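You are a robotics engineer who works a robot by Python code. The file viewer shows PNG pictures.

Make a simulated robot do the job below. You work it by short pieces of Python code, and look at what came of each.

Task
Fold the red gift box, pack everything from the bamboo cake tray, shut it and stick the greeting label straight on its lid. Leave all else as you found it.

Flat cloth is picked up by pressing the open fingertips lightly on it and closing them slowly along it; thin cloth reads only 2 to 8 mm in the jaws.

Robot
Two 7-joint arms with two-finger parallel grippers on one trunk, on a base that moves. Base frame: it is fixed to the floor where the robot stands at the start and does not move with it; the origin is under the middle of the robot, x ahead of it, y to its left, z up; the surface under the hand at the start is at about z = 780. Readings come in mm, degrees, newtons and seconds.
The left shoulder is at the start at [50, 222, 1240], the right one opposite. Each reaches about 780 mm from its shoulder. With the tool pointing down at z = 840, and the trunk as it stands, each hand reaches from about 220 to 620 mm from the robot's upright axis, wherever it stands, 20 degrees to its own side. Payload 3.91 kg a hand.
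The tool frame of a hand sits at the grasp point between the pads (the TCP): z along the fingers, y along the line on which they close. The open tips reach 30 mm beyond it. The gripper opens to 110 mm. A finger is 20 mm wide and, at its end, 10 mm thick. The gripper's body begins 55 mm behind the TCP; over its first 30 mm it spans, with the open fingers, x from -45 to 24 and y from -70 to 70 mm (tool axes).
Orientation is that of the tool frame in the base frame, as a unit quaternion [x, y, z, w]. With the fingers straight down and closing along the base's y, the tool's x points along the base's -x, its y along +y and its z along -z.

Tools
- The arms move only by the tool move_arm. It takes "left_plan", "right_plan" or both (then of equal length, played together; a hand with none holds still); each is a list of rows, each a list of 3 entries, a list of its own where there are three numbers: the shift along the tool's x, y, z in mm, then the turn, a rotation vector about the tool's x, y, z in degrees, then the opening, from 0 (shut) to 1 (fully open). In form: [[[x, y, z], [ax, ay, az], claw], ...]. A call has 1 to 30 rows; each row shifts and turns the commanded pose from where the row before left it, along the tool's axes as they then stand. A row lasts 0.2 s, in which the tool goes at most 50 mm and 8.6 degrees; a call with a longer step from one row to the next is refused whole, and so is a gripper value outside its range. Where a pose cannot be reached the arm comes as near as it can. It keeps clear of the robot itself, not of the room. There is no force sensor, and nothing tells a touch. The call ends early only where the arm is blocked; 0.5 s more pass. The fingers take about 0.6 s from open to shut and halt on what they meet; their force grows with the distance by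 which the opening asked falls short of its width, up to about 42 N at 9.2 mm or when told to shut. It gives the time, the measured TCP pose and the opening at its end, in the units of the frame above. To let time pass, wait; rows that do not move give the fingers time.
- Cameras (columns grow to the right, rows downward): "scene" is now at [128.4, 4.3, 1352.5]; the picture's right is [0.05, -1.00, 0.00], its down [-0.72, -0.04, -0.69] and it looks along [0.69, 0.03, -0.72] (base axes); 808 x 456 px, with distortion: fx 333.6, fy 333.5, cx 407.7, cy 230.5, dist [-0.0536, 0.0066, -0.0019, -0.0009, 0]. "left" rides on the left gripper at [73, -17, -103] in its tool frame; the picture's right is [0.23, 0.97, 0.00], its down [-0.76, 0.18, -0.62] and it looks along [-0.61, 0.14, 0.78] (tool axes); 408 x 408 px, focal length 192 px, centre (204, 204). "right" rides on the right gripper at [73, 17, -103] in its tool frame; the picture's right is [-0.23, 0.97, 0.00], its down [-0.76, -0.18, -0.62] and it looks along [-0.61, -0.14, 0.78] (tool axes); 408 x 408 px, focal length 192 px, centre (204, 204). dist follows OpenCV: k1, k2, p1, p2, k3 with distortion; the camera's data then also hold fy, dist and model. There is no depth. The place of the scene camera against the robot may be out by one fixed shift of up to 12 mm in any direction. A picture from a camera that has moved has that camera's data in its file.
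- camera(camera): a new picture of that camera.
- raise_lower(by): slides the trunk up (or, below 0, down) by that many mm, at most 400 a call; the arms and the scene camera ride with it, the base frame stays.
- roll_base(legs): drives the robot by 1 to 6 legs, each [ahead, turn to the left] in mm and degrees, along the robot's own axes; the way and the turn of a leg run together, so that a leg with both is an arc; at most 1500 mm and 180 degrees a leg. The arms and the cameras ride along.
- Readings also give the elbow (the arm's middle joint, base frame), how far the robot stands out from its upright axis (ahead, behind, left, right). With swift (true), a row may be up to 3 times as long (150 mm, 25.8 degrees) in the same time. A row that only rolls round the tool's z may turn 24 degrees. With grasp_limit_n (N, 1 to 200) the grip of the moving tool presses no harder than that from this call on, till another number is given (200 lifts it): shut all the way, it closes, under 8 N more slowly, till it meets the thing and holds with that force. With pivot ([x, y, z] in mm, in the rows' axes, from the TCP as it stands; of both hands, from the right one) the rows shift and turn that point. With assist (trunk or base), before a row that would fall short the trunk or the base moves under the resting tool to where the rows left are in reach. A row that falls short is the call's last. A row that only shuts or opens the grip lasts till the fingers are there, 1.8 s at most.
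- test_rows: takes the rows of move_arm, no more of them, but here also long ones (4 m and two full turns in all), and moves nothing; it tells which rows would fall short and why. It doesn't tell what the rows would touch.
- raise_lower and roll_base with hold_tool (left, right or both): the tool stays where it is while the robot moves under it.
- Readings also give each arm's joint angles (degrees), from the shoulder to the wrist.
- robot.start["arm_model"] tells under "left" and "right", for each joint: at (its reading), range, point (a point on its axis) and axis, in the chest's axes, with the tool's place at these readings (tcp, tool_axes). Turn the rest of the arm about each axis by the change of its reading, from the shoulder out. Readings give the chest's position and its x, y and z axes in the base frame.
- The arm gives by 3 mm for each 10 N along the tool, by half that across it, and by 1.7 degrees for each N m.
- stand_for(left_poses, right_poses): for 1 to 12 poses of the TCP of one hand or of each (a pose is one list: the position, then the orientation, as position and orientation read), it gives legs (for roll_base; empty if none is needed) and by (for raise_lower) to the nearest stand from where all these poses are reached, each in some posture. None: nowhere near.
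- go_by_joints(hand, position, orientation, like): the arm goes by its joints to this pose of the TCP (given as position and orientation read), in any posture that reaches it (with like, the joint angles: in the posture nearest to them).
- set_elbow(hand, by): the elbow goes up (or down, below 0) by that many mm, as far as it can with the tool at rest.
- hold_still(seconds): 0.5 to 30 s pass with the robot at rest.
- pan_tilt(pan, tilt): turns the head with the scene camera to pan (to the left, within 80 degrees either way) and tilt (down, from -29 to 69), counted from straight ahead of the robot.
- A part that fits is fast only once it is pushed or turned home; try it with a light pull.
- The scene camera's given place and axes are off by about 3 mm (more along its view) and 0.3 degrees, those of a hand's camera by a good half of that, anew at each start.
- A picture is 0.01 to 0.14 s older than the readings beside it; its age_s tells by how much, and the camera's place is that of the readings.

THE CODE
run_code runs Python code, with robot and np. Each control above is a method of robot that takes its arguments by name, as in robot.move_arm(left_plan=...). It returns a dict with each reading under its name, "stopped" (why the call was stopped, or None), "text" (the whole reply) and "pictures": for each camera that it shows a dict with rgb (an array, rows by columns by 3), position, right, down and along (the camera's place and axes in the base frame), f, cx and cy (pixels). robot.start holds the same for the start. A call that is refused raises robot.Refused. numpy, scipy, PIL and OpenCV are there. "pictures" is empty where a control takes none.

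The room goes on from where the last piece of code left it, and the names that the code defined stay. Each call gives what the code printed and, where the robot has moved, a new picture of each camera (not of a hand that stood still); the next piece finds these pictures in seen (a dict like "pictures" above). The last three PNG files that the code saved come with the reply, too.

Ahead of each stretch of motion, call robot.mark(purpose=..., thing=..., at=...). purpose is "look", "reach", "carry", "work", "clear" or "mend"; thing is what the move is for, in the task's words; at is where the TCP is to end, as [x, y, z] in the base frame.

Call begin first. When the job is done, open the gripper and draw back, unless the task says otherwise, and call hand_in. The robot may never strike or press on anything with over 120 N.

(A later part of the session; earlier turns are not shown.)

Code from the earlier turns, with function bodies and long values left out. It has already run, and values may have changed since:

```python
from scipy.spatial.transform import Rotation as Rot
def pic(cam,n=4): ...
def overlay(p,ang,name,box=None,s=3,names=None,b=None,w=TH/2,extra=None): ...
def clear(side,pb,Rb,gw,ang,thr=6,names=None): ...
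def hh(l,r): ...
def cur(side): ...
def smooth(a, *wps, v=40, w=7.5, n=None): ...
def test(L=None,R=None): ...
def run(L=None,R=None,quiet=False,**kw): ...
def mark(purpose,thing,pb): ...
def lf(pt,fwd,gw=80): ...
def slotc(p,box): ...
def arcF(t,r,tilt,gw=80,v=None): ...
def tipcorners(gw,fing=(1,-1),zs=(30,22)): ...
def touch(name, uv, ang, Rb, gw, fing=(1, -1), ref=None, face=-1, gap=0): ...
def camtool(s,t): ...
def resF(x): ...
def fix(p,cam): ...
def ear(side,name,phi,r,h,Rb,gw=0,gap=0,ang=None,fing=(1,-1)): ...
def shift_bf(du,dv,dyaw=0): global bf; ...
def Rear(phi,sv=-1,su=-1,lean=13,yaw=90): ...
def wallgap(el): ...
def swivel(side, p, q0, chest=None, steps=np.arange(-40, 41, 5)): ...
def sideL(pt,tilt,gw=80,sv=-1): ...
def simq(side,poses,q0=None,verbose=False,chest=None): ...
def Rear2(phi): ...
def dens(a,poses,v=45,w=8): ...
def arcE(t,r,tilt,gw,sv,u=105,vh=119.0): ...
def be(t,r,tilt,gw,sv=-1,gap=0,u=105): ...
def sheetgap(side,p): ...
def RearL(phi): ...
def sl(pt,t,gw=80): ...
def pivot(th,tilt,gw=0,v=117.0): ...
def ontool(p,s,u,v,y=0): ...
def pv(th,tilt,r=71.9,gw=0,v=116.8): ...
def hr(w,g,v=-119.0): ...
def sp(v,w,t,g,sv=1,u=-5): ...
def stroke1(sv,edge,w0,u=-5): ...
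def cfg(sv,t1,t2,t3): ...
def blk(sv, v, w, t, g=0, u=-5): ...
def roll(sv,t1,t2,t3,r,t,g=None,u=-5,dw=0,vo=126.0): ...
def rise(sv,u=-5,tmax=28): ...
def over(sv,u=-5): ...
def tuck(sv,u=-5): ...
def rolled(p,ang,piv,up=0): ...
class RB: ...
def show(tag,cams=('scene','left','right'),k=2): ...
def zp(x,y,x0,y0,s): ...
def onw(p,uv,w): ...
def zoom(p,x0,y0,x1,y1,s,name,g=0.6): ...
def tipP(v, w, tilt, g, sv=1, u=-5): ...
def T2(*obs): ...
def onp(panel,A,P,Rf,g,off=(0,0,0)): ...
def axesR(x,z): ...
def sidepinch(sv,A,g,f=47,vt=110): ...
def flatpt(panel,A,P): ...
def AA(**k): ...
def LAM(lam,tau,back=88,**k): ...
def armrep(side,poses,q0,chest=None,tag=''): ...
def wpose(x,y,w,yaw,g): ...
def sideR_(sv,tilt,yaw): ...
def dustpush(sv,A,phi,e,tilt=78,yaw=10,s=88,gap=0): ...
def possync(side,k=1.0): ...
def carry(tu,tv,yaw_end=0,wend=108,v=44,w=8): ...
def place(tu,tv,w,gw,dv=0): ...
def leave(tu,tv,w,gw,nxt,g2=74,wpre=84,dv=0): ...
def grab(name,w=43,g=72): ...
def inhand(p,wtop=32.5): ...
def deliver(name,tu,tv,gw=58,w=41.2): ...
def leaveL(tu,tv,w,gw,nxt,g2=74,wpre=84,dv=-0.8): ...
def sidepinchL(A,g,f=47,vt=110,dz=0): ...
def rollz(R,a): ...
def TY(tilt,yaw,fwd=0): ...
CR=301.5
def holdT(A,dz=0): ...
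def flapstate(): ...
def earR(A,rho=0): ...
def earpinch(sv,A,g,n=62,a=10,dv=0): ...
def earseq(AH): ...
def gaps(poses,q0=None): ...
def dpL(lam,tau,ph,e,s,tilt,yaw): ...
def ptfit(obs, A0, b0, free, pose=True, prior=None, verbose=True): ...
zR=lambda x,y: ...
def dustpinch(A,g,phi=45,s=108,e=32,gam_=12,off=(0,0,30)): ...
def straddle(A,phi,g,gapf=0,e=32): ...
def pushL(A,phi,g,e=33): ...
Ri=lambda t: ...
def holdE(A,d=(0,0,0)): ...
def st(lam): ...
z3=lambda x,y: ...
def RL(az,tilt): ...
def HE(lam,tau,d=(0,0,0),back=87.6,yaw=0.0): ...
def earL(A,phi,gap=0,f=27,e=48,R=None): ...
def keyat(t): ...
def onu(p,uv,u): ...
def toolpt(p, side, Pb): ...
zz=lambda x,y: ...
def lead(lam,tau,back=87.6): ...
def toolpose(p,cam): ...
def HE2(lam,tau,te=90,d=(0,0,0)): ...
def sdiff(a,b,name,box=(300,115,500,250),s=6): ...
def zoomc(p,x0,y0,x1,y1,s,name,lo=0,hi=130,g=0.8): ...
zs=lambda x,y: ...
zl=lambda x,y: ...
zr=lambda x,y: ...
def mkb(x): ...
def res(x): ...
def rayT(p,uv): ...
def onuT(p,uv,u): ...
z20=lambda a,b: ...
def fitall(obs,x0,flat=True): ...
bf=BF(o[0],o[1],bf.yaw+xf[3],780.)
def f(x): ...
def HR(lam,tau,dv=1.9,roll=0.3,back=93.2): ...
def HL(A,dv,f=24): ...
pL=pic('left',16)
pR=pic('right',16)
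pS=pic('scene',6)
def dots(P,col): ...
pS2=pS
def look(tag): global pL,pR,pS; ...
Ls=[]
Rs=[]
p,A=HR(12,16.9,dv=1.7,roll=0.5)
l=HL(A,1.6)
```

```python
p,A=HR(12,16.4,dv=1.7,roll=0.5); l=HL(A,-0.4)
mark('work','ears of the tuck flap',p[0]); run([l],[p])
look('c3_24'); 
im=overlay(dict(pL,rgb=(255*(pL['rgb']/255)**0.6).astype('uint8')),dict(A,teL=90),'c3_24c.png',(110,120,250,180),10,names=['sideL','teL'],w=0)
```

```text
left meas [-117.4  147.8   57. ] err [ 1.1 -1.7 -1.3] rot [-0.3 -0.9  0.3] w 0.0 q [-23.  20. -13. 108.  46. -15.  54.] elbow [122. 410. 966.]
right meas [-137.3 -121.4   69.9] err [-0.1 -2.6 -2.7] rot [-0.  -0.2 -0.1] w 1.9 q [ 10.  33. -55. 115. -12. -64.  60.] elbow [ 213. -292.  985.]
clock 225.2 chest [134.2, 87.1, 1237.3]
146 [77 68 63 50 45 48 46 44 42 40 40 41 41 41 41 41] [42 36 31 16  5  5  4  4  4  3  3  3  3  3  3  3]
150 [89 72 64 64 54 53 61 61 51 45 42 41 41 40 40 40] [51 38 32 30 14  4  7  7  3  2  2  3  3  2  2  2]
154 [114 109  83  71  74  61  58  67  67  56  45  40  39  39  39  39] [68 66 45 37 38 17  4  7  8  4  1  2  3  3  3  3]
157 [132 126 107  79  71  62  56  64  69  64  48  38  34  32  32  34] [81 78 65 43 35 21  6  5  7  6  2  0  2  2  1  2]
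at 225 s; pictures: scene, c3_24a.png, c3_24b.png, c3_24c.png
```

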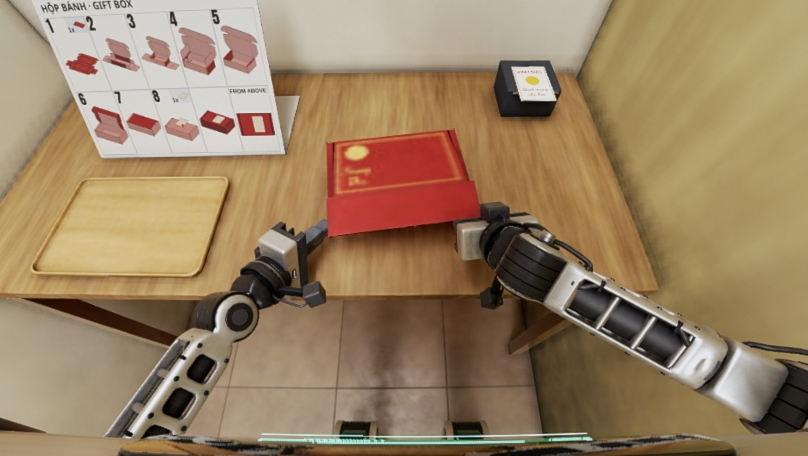

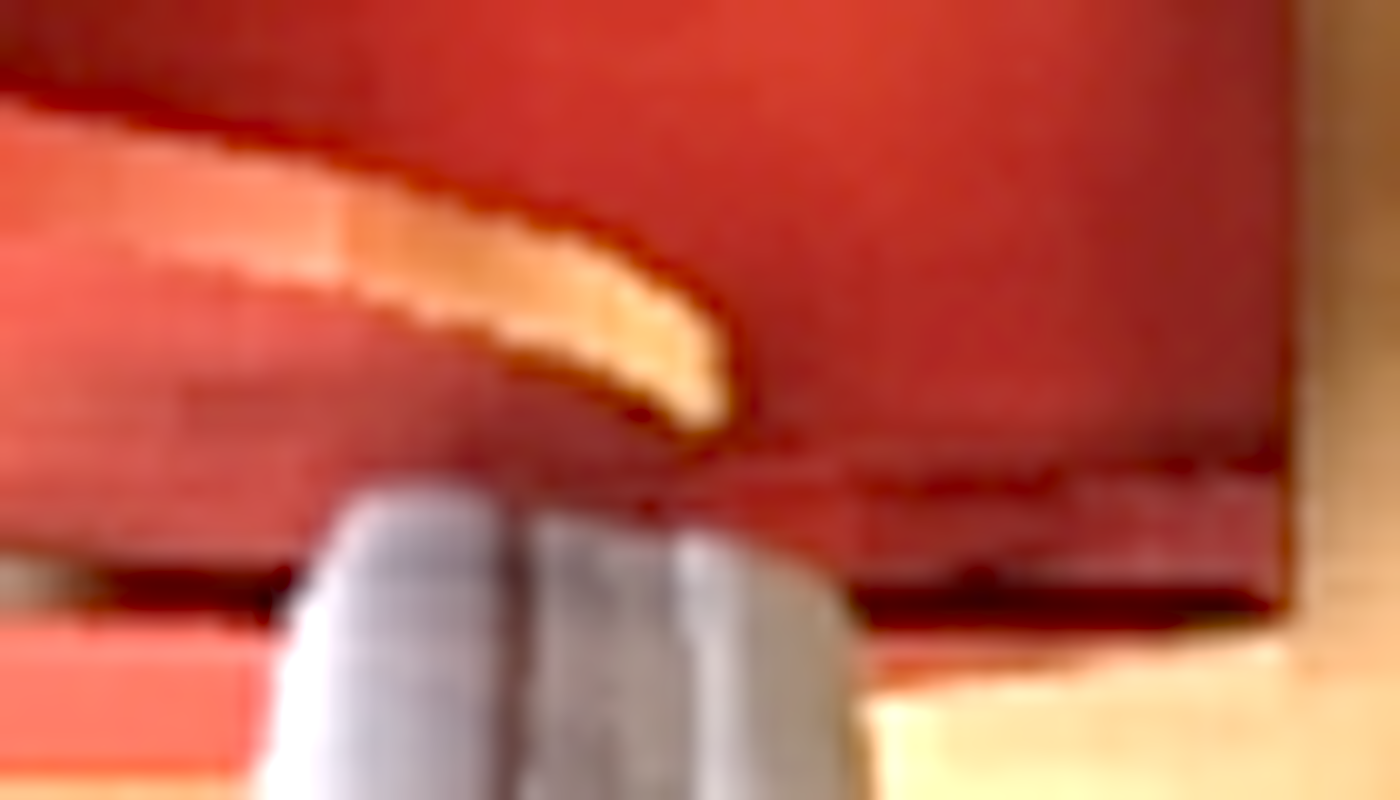

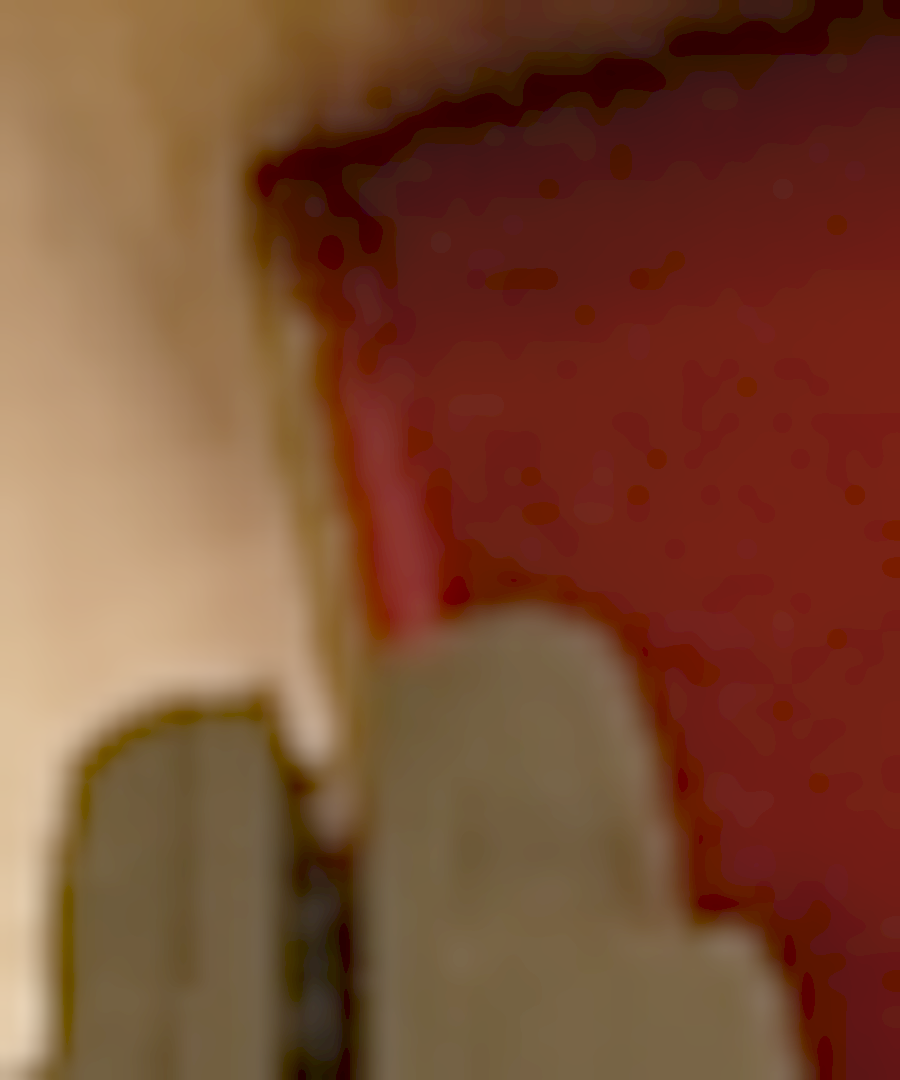

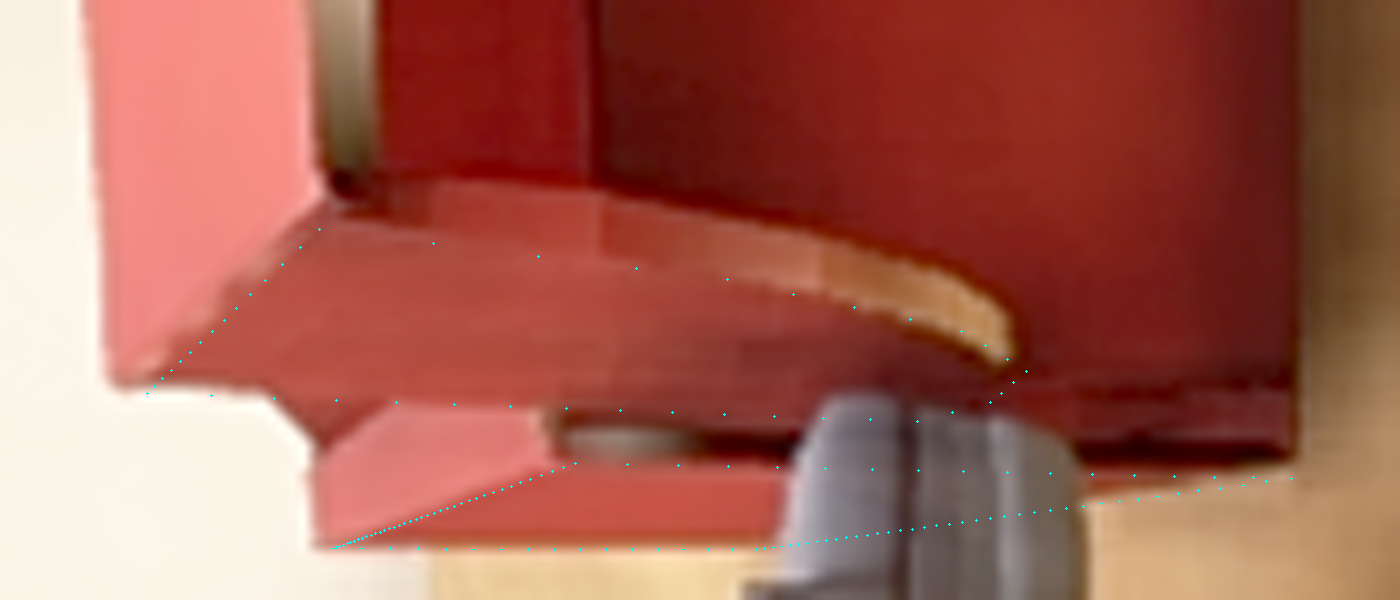

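```python
Ls=[];Rs=[]
for lam,tau in ((11.8,18.5),(11.5,21),(11.1,23.5)):
    p,A=HR(lam,tau,dv=1.7,roll=0.4); Rs.append(p); Ls.append(HL(A,-0.3,f=25)); print(lead(lam,tau,93.2),clear('left',*Ls[-1],A,names=['sideL','spineL','front'],thr=15))
pS4=pS
mark('work','ears of the tuck flap',Rs[-1][0]); run(Ls,Rs)
look('c3_25'); sdiff(pS,pS4,'c3_25c.png')
```

```text
(6.073707309940103, array([ -78.19383353, -120.5       ,   40.44242487])) [('sideL', 'f-1', 14.1)]
(4.715738504218022, array([ -75.39601215, -120.5       ,   39.8000225 ])) [('sideL', 'f-1', 12.2), ('front', 'f-1', 14.6)]
(3.465337542983851, array([ -72.55304004, -120.5       ,   39.04688965])) [('sideL', 'f+1', 14.0), ('sideL', 'f-1', 10.3), ('front', 'f-1', 12.7)]
left meas [-112.5  147.7   51.9] err [ 0.4 -2.  -1.4] rot [-0.3 -0.9  0.3] w 0.0 q [-21.  21. -14. 106.  47. -14.  54.] elbow [128. 414. 969.]
right meas [-133.5 -120.9   62.1] err [-0.4 -2.1 -0.4] rot [-0.3  0.1 -0.1] w 1.9 q [  6.  32. -55. 112. -25. -56.  66.] elbow [ 194. -288.  979.]
clock 226.4 chest [134.1, 87.1, 1237.2]
146 [76 68 60 51 56 63 61 48 39 37 38 38 38 38 38 38] [42 35 25  8  4  7  7  2  1  2  3  3  2  3  3  3]
150 [107  76  66  57  52  60  66  63  48  37  35  35  35  35  35  35] [66 41 32 19  6  4  7  8  2  0  1  2  2  2  2  2]
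154 [148 107  74  65  55  54  62  66  63  49  39  36  34  34  34  34] [102  67  39  29  13   4   4   6   7   3   1   2   2   2   2   2]
157 [174 157  98  57  56  54  59  66  65  53  40  31  29  29  29  30] [128 115  62  24  20   8   4   6   7   4   1   1   2   2   1   2]
at 226 s; pictures: scene, right, left, c3_25a.png, c3_25b.png, c3_25c.png
```

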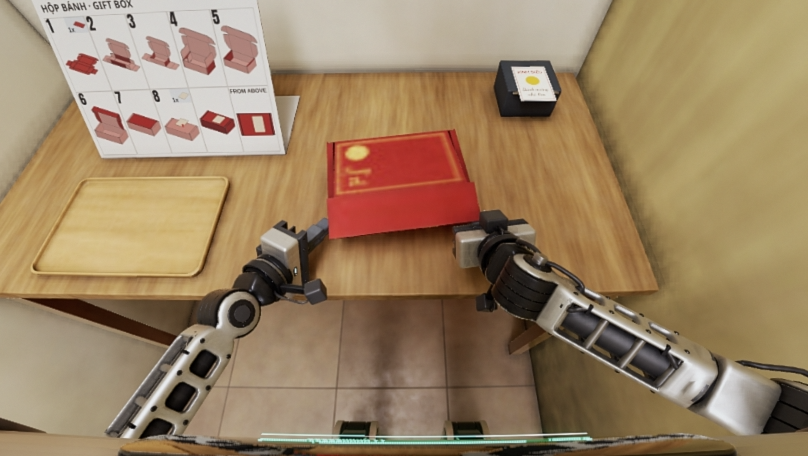

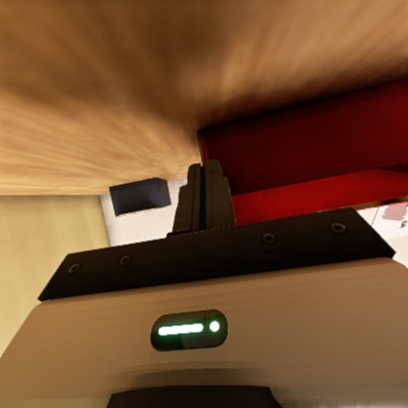

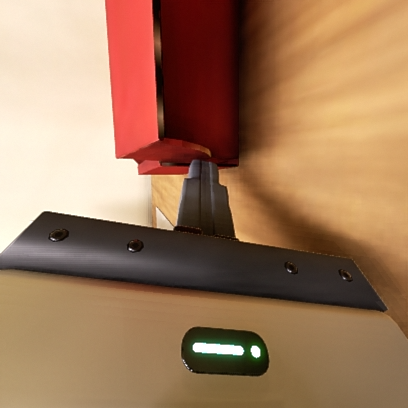

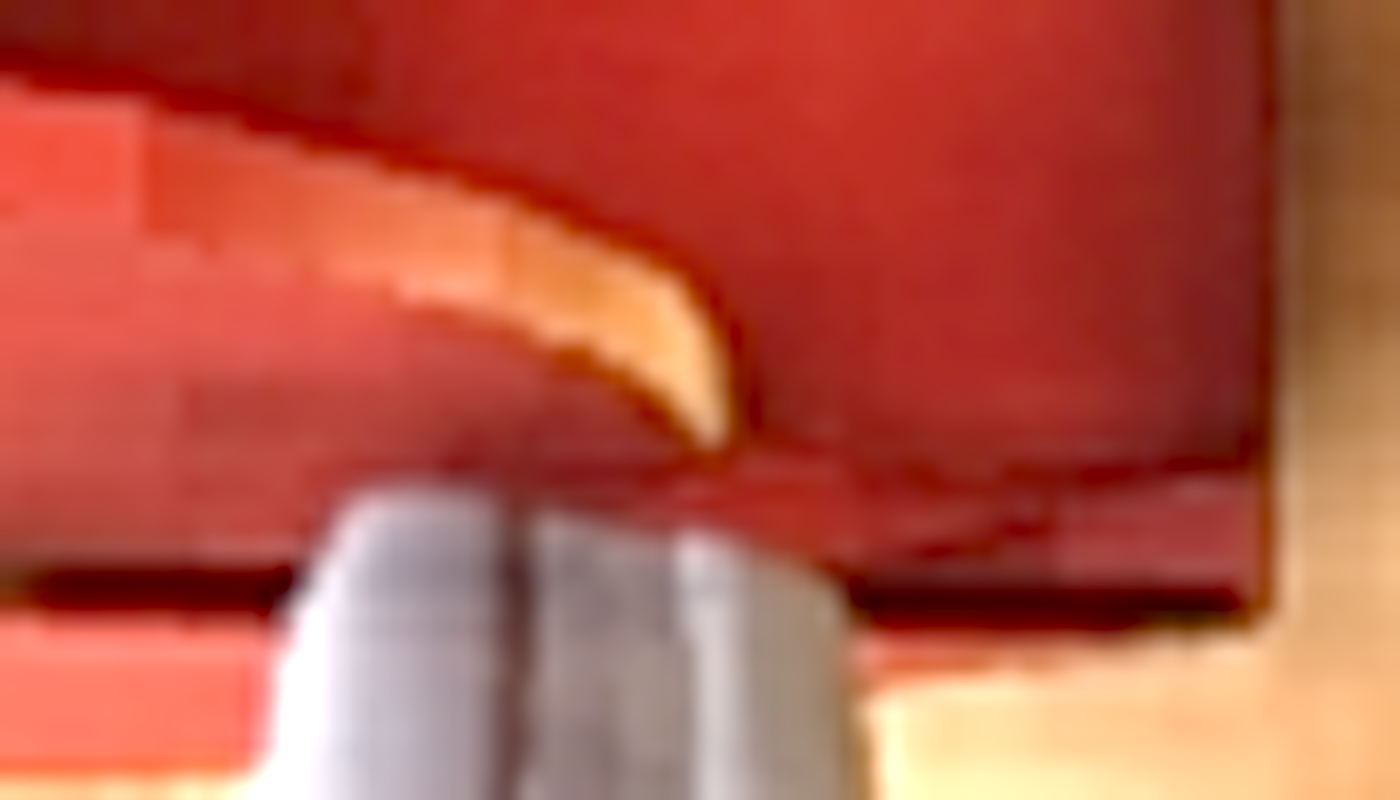

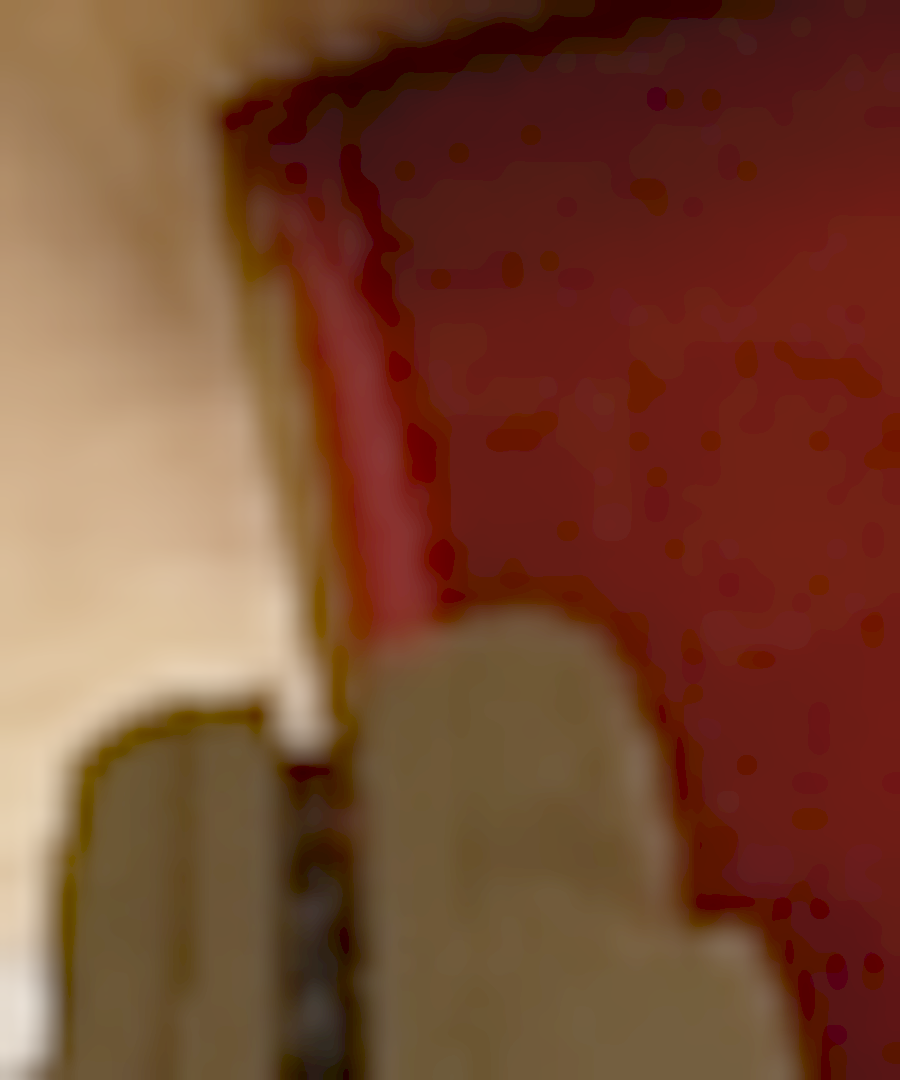

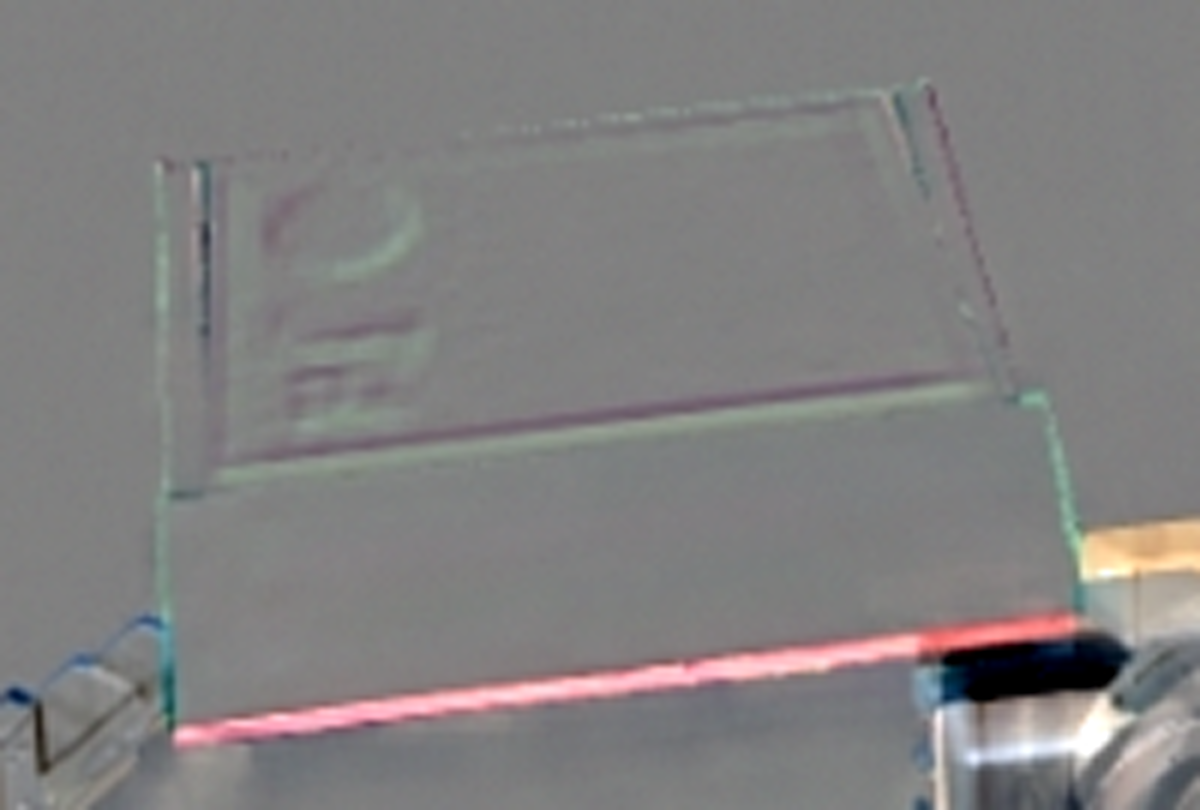

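```python
RP=RL(42,52)
def lidL(A,gap=0,s=132,v=62): return touch('lid',(145+s,v),A,RP,0,gap=gap)
p9,A9=HR(9,25,dv=1.7,roll=0.4); A9['teL']=90
print(lead(9,25,93.2),clear('right',*p9,A9,thr=25,names=['front']))
c=cur('left'); Lt=lidL(A9,gap=0.5); print(Lt[0].round(1))
W1=(c[0]+[-5,9,8],c[1],0)
W2=(np.array([-112,150,112.]),c[1]*Rot.from_rotvec((c[1].inv()*RP).as_rotvec()*0.45),0)
W3=lidL(A9,gap=16); W3=(W3[0]+[-4,14,0],W3[1],0)
Ls=smooth(c,W1,W2,W3,v=28,w=7)+[lidL(A9,gap=5),Lt]
n=len(Ls); Rs=[]
for i in range(n):
    t=min(1,(i+1)/4); p,A=HR(11.1+(9-11.1)*t,23.5+1.5*t,dv=1.7,roll=0.4); A['teL']=90; Rs.append(p); print(Ls[i][0].round(),clear('left',*Ls[i],A,thr=9),hh(Ls[i],p))
simq('left',Ls); simq('right',Rs); test(Ls,Rs)
```

```text
(3.751728742447652, array([ -69.7877146 , -120.5       ,   34.00875515])) [('front', 'f+1', 19.4), ('front', 'f-1', 19.5), ('table', 'cam', 12.8)]
[-60.7  73.6 121.7]
[-118.  158.   72.] [] (174.3, 'cam', 'body2')
[-115.  154.   99.] [('tuck', 'f-1', 5.9), ('teL', 'f-1', 5.9)] (170.1, 'cam', 'body2')
[-110.  148.  116.] [('tuck', 'f+1', 6.0), ('tuck', 'f-1', 6.8), ('teL', 'f+1', 6.0), ('teL', 'f-1', 6.8)] (165.2, 'cam', 'body2')
[-100.  134.  126.] [('tuck', 'f+1', 6.1), ('teL', 'f+1', 6.1)] (156.0, 'cam', 'body2')
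[-83. 114. 134.] [] (142.6, 'cam', 'body2')
[-62.  88. 137.] [] (127.4, 'cam', 'body2')
[-60.  74. 126.] [('lid', 'f+1', 5.0)] (111.1, 'cam', 'body2')
[-61.  74. 122.] [('lid', 'f+1', 0.5), ('lid', 'f-1', 7.6)] (108.9, 'cam', 'body2')
left wallgap  maxerr 0.0 qmin [-23.   6. -17. 111.  17. -82.  57.] qmax [  7.  19.  -5. 124.  43. -25.  77.] end [  7.   6. -17. 111.  17. -79.  77.]
right wallgap [33, 34, 35, 36, 36, 36, 36, 36] maxerr 0.0 qmin [  5.  31. -55. 108. -32. -54.  67.] qmax [  6.  32. -54. 111. -26. -51.  70.] end [  5.  31. -54. 108. -32. -51.  70.]
test 8 rows: every row is in reach
at 226 s; pictures: scene
```

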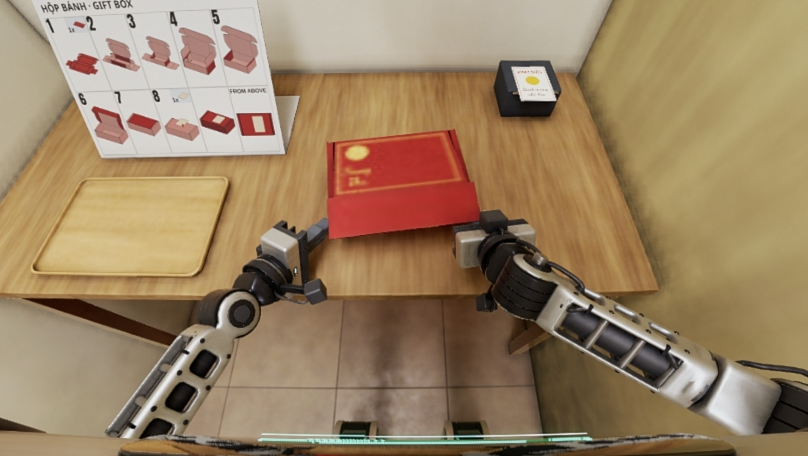

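```python
p9,A9=HR(9.2,24.6,dv=1.7,roll=0.4); A9['teL']=90
Lt=lidL(A9,gap=0)
W2=(np.array([-112,158,120.]),W2[1],0); W3=lidL(A9,gap=18); W3=(W3[0]+[-4,14,0],W3[1],0)
Ls=smooth(c,W1,W2,W3,v=26,w=7)+[lidL(A9,gap=6),Lt]
n=len(Ls); Rs=[]
for i in range(n):
    t=min(1,(i+1)/4); p,A=HR(11.1+(9.2-11.1)*t,23.5+1.1*t,dv=1.7,roll=0.4); A['teL']=90; Rs.append(p); print(Ls[i][0].round(),clear('left',*Ls[i],A,thr=9))
Ls=[(c[0]+[0,0,-2],c[1],0)]+Ls; Rs=Rs+[Rs[-1]]
if 'every row' in test(Ls,Rs):
    mark('reach','lid of the gift box',Ls[-1][0]); run(Ls,Rs)
pL=pic('left',8); pS=pic('scene',6)
overlay(pS,A9,'c3_26c.png',(300,115,500,250),6,names=['lid','tuck','spineL','spineR'],w=0);
zoom(pL,0,0,408,260,3,'c3_26a.png',0.7)
```

```text
[-118.  159.   67.] []
[-116.  159.   90.] []
[-114.  158.  112.] []
[-110.  157.  123.] []
[-103.  149.  130.] []
[-92. 133. 135.] []
[-78. 112. 138.] []
[-62.  88. 139.] []
[-60.  74. 128.] [('lid', 'f+1', 6.0)]
[-61.  74. 122.] [('lid', 'f+1', 0.1), ('lid', 'f-1', 7.1)]
test 11 rows: every row is in reach
left meas [-58.5  71.1 121.4] err [ 2.1 -2.6 -0.3] rot [-0.2 -1.1  0.3] w 0.0 q [  7.   6. -18. 111.  16. -77.  77.] elbow [258. 322. 944.]
right meas [-132.6 -119.4   54.5] err [-0.6 -0.6 -0.1] rot [-0.5  0.1 -0.4] w 1.9 q [  4.  31. -54. 109. -31. -52.  69.] elbow [ 187. -284.  975.]
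clock 228.9 chest [134.0, 87.2, 1237.3]
at 229 s; pictures: scene, right, left, c3_26c.png, c3_26a.png
```

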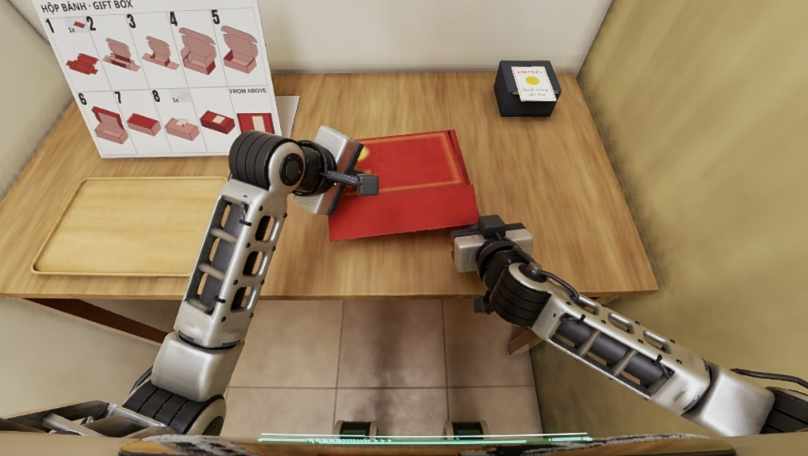

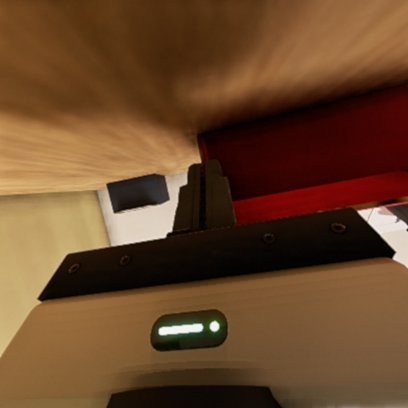

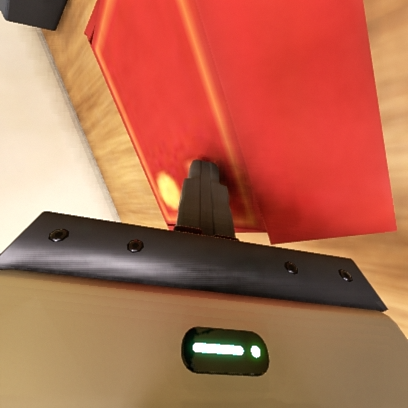

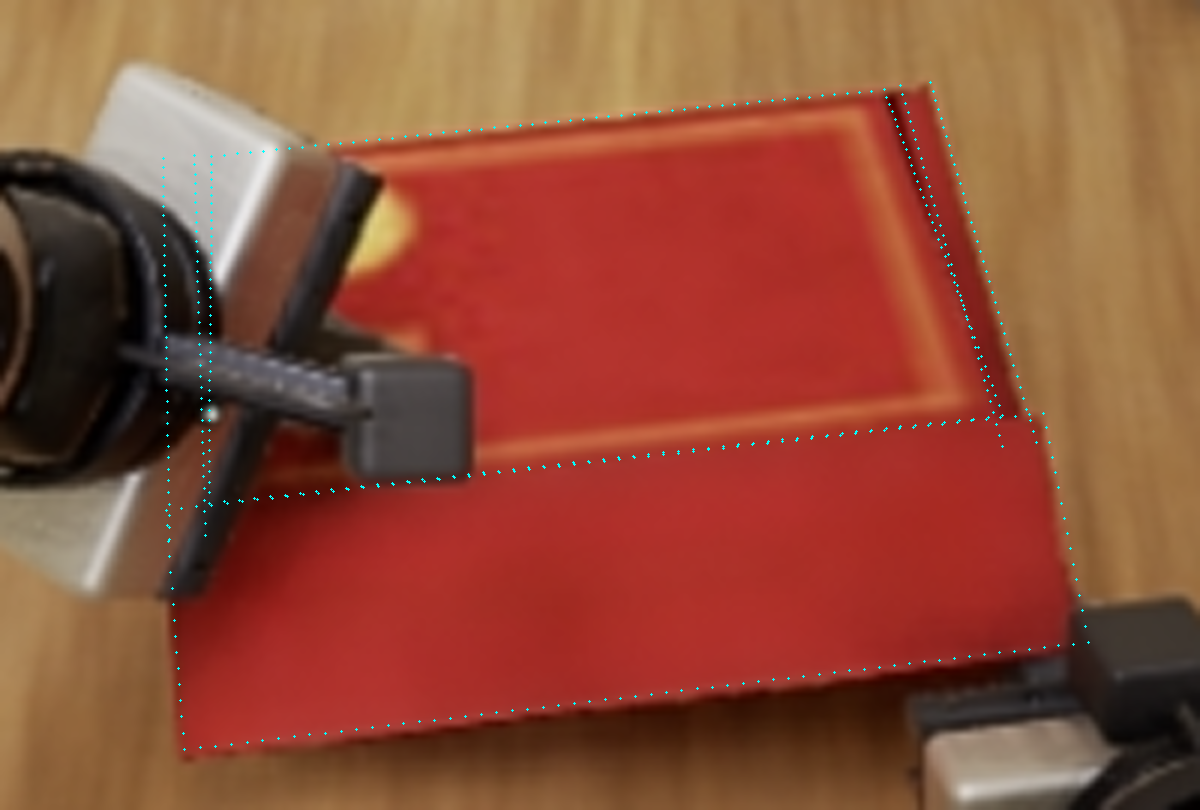

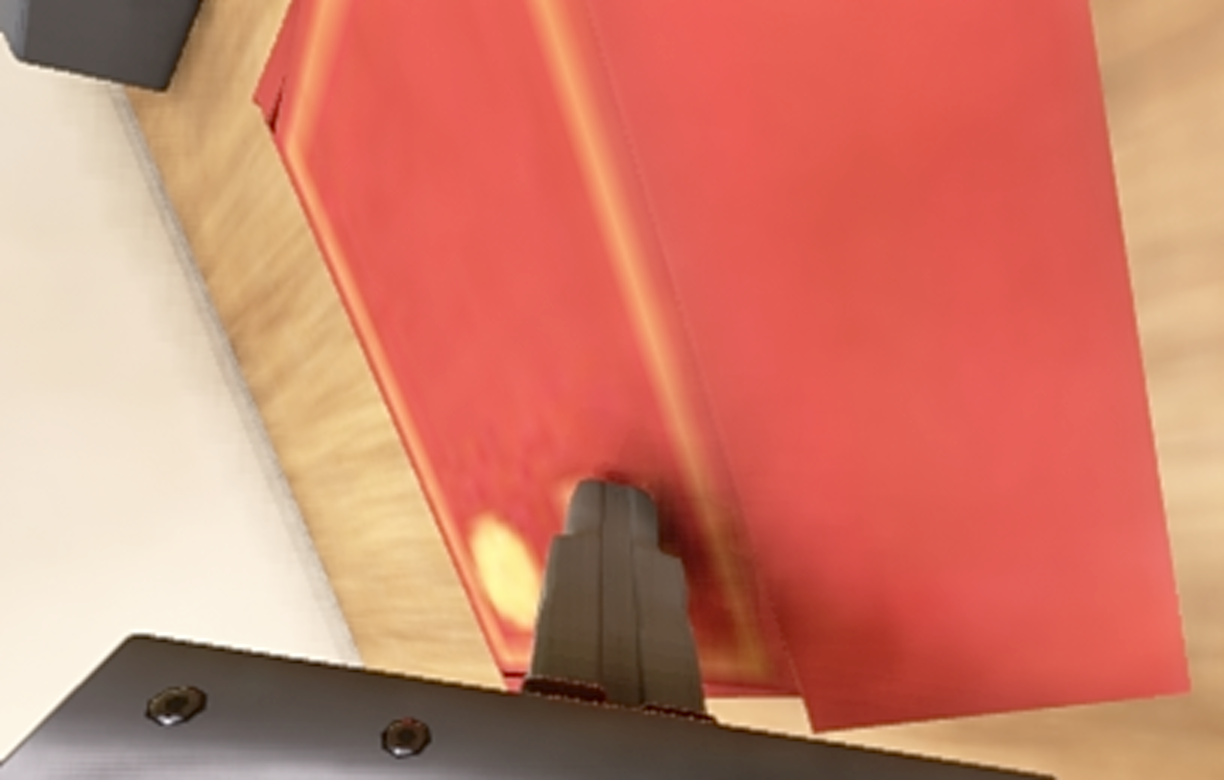

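```python
def A0(tau,lam=0,back=92): return LAM(lam,tau,back,dustL=88,teL=90,teR=90,front=88)
def RT(pitch,az=12):
    a=np.radians(az); t=np.radians(pitch); z=np.array([np.cos(a)*np.cos(t),np.sin(a)*np.cos(t),-np.sin(t)])
    return axesR([-np.cos(a)*np.sin(t),-np.sin(a)*np.sin(t),-np.cos(t)],z)
def tuckR(tau,gap=0,f=48,v=-50,pitch=50): return touch('tuck',(CR+f,v),A0(tau),RT(pitch),0,gap=gap)
c=cur('right')
R1=(c[0],c[1],16); R2=(c[0]+c[1].apply([1,0,-28]),c[1],16); R3=(c[0]+c[1].apply([1,0,-52])+[0,4,2],c[1],12)
R4=tuckR(26,gap=16); R4=(R4[0]+[-14,0,0],R4[1],0)
print(R4[0].round())
Rs=[R1,R1,R2]+smooth(R2,R3,R4,v=30,w=7)
n=len(Rs); Ls=[]
for i in range(n):
    t=np.clip((i-2)/4,0,1); lam=9.2*(1-t)-0.3*(1-t); A=LAM(lam,26,93.2-1.2*t,teL=90,teR=90,dustL=88); Ls.append(lidL(A,gap=-4*t**2))
    print(Rs[i][0].round(),clear('right',*Rs[i],A,thr=8,names=['tuck','front','sideR']),hh(Ls[-1],Rs[i]))
arc=[tuckR(t) for t in (35,45,55,65,75,83,90)]
for t,p in zip((35,45,55,65,75,83,90),arc): print(t,p[0].round(),clear('right',*p,A0(t),thr=15),hh(Ls[-1],p))
simq('right',Rs+arc); test(Ls,Rs+arc)
```

```text
[-159.  -50.   93.]
[-132. -119.   55.] [('tuck', 'F+1', -1.9), ('tuck', 'F-1', 5.3)] (107.5, 'cam', 'body2')
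[-132. -119.   55.] [('tuck', 'F+1', -1.9), ('tuck', 'F-1', 5.3)] (107.5, 'cam', 'body2')
[-156. -119.   69.] [('tuck', 'f+1', -0.9), ('tuck', 'F+1', 5.7), ('tuck', 'f-1', 5.3)] (108.5, 'cam', 'body2')
[-177. -114.   84.] [('tuck', 'f+1', 6.0), ('tuck', 'f-1', 5.8)] (100.8, 'cam', 'body')
[-176. -101.   89.] [] (82.8, 'cam', 'body')
[-171.  -80.   92.] [] (56.1, 'cam', 'body')
[-159.  -50.   93.] [] (20.5, 'cam', 'body')
35 [-138.  -49.   70.] [('tuck', 'f+1', 1.5), ('tuck', 'f-1', 0.2)] (21.3, 'cam', 'body2')
45 [-141.  -50.   57.] [('tuck', 'f+1', 1.6), ('tuck', 'f-1', 0.0)] (28.6, 'cam', 'body2')
55 [-138.  -50.   48.] [('tuck', 'f+1', 1.8), ('tuck', 'f-1', 0.3)] (31.4, 'cam', 'body2')
65 [-132.  -50.   43.] [('tuck', 'f+1', 2.1), ('tuck', 'f-1', 0.1), ('table', 'f+1', 13.8), ('table', 'f-1', 13.8)] (31.3, 'cam', 'body2')
75 [-124.  -50.   40.] [('tuck', 'f+1', 2.3), ('tuck', 'f-1', 0.1), ('table', 'f+1', 10.5), ('table', 'f-1', 10.5)] (31.8, 'cam', 'body2')
83 [-117.  -50.   38.] [('front', 'f+1', 12.1), ('front', 'f-1', 10.0), ('tuck', 'f+1', 2.3), ('tuck', 'f-1', 0.1), ('table', 'f+1', 8.9), ('table', 'f-1', 8.9)] (33.0, 'cam', 'body2')
90 [-112.  -50.   38.] [('front', 'f+1', 6.3), ('front', 'f-1', 4.3), ('tuck', 'f+1', 2.3), ('tuck', 'f-1', 0.2), ('table', 'f+1', 8.1), ('table', 'f-1', 8.1)] (34.6, 'cam', 'body2')
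right wallgap [36, 36, 24, 17, 18, 32, 59, 67, 66, 68, 71, 74, 77, 79] maxerr 0.1 qmin [ -1.  22. -60. 101. -32. -74.  46.] qmax [ 18.  36. -54. 123.  -0. -52.  69.] end [ 18.  22. -59. 101.  -0. -61.  46.]
test 14 rows: every row is in reach
at 229 s; pictures: scene
```

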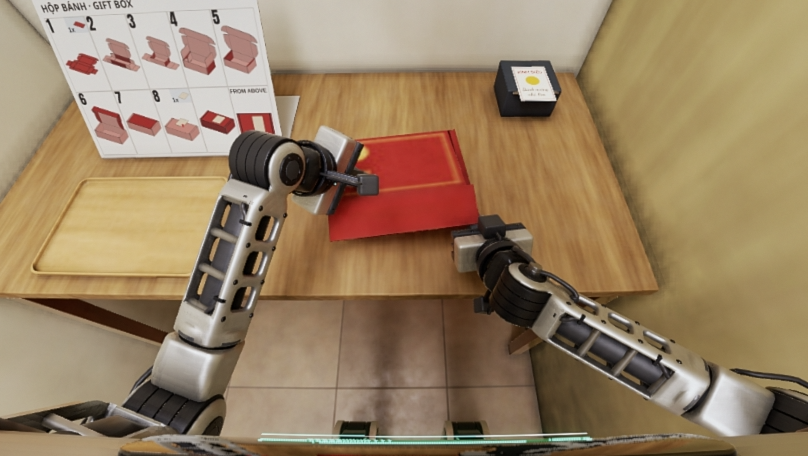

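```python
def tuckR(tau,gap=0,f=43,v=-58,pitch=50): return touch('tuck',(CR+f,v),A0(tau),RT(pitch),0,gap=gap)
R1=(c[0]+c[1].apply([1,0,0]),c[1],15); R2=(c[0]+c[1].apply([3,0,-27])+[0,2,0],c[1],15); R3=(c[0]+c[1].apply([2,0,-50])+[0,12,2],c[1],12)
R4=tuckR(26,gap=14); R4=(R4[0]+[-16,0,0],R4[1],0)
Rs=[(c[0],c[1],15),R1,R2]+smooth(R2,R3,R4,v=26,w=7)
n=len(Rs); Ls=[]
for i in range(n):
    t=np.clip((i-2)/4,0,1); lam=8.9*(1-t); A=LAM(lam,26,93.2-1.2*t,teL=90,teR=90,dustL=88); Ls.append(lidL(A,gap=-4*t**2))
    print(Rs[i][0].round(),clear('right',*Rs[i],A,thr=8,names=['tuck','front','sideR']),hh(Ls[-1],Rs[i]))
simq('right',Rs)
if 'every row' in test(Ls,Rs):
    mark('work','lid of the gift box',Ls[-1][0]); run(Ls,Rs)
pL=pic('left',8); pS=pic('scene',6)
overlay(pS,A0(30),'c3_27c.png',(300,115,500,250),6,names=['lid','tuck','spineL','spineR'],w=0);
show('c3_27',('left','right'))
```

```text
[-132. -119.   55.] [('tuck', 'F+1', -1.9), ('tuck', 'F-1', 4.8)] (107.5, 'cam', 'body2')
[-133. -119.   54.] [('tuck', 'F+1', -0.9), ('tuck', 'F-1', 4.8)] (108.1, 'cam', 'body2')
[-157. -117.   66.] [('tuck', 'f+1', 1.1), ('tuck', 'F+1', 5.2), ('tuck', 'f-1', 3.5), ('tuck', 'F-1', 6.3)] (107.8, 'cam', 'body2')
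[-175. -109.   80.] [('tuck', 'f+1', 1.8), ('tuck', 'f-1', 1.6)] (98.0, 'cam', 'body')
[-175.  -99.   85.] [] (82.8, 'cam', 'body')
[-174.  -87.   90.] [] (65.4, 'cam', 'body')
[-168.  -74.   93.] [] (45.2, 'cam', 'body')
[-156.  -58.   94.] [] (26.0, 'cam', 'body')
right wallgap [36, 36, 26, 24, 25, 29, 38, 53] maxerr 0.0 qmin [ -1.  28. -58. 109. -34. -73.  46.] qmax [ 15.  34. -54. 122.  -0. -52.  69.] end [ 15.  28. -58. 119.  -0. -73.  46.]
test 8 rows: every row is in reach
left meas [-60.8  67.7  99.1] err [ 4.6 -1.5  2.8] rot [-0.3 -1.6  0.6] w 0.0 q [  5.   6. -18. 108.  15. -72.  77.] elbow [248. 320. 943.]
right meas [-158.6  -57.    90.5] err [-2.6  0.7 -3.3] rot [0.  0.2 0.1] w 0.0 q [ 15.  28. -58. 119.  -0. -73.  46.] elbow [ 236. -270.  978.]
clock 231.2 chest [135.1, 87.6, 1236.9]
at 231 s; pictures: scene, right, left, c3_27c.png, c3_27_left.png, c3_27_right.png
```

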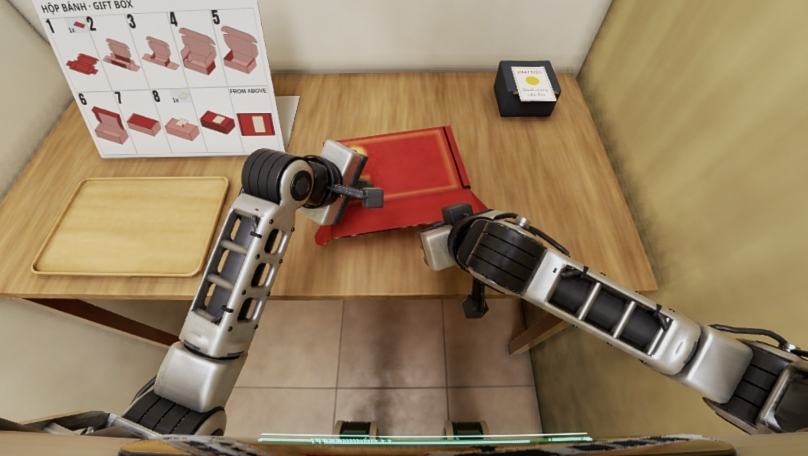

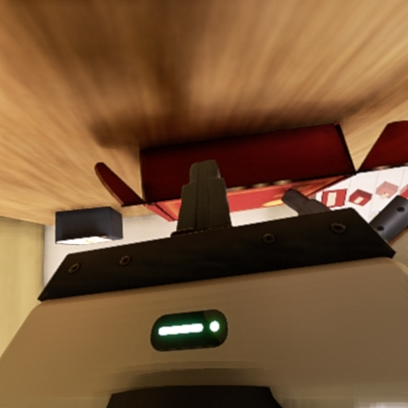

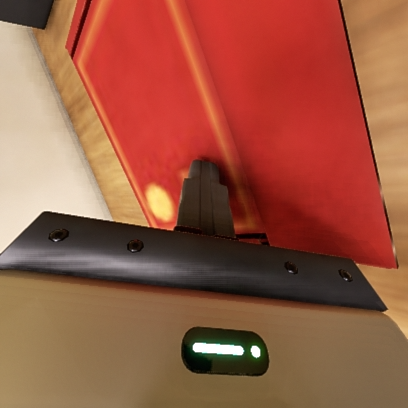

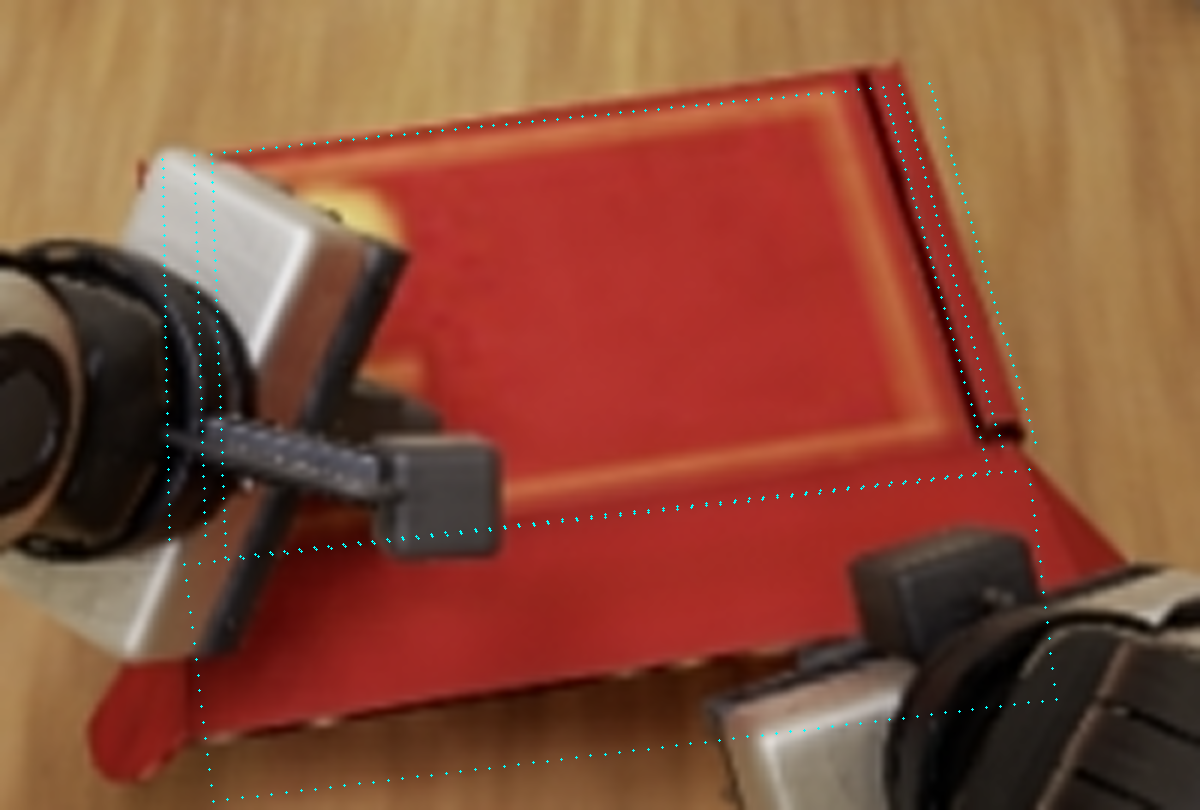

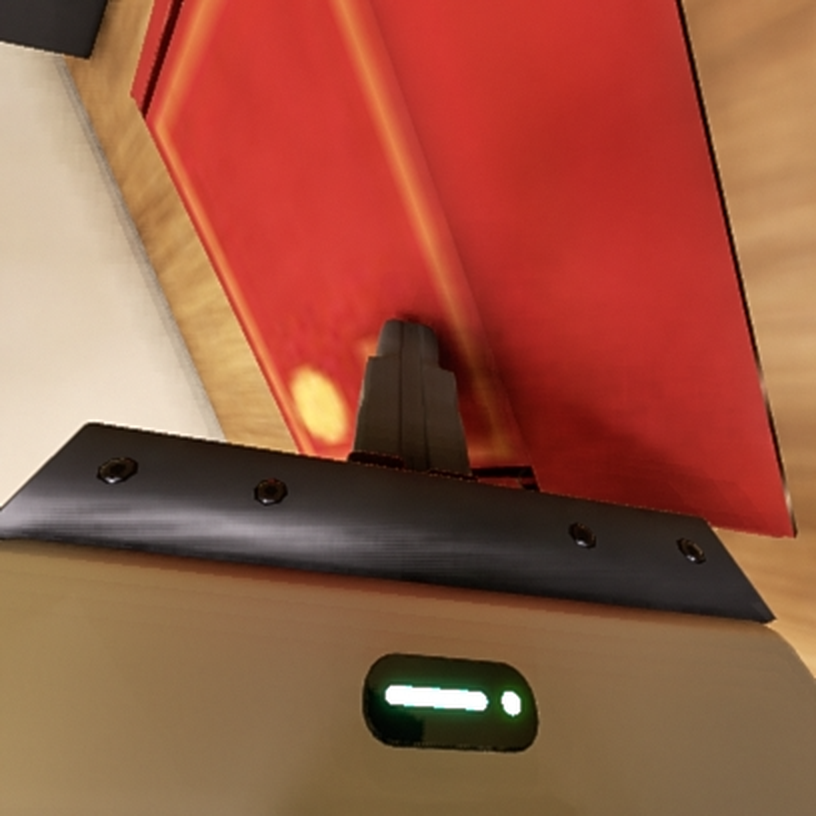

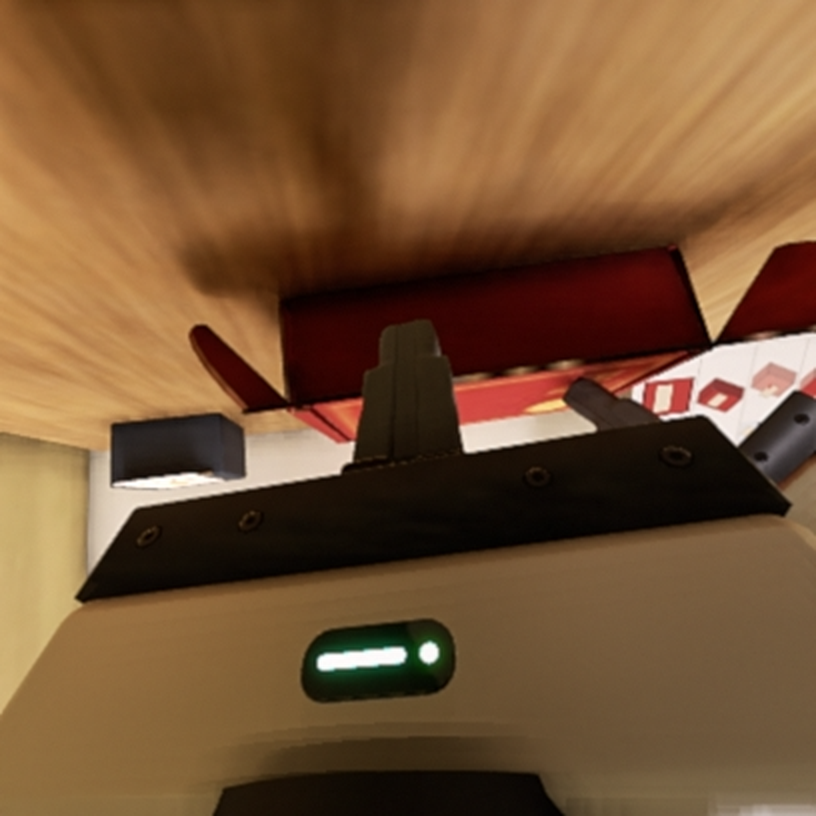

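```python
pL=pic('left',8); pR=pic('right',12); pS=pic('scene',6)
zoom(pR,80,110,260,230,7,'c3_28a.png',0.5); zoom(pR,260,110,408,230,8,'c3_28b.png',0.5)
print(bf.B(pR['position']).round(1),toolpose(pR,'right')[0].round(1),toolpose(pL,'left')[0].round(1))
```

```text
[-281.7  -68.6  125.2] [-157.4  -58.6   91.1] [-60.4  68.1  98.8]
at 231 s; pictures: c3_28a.png, c3_28b.png
```

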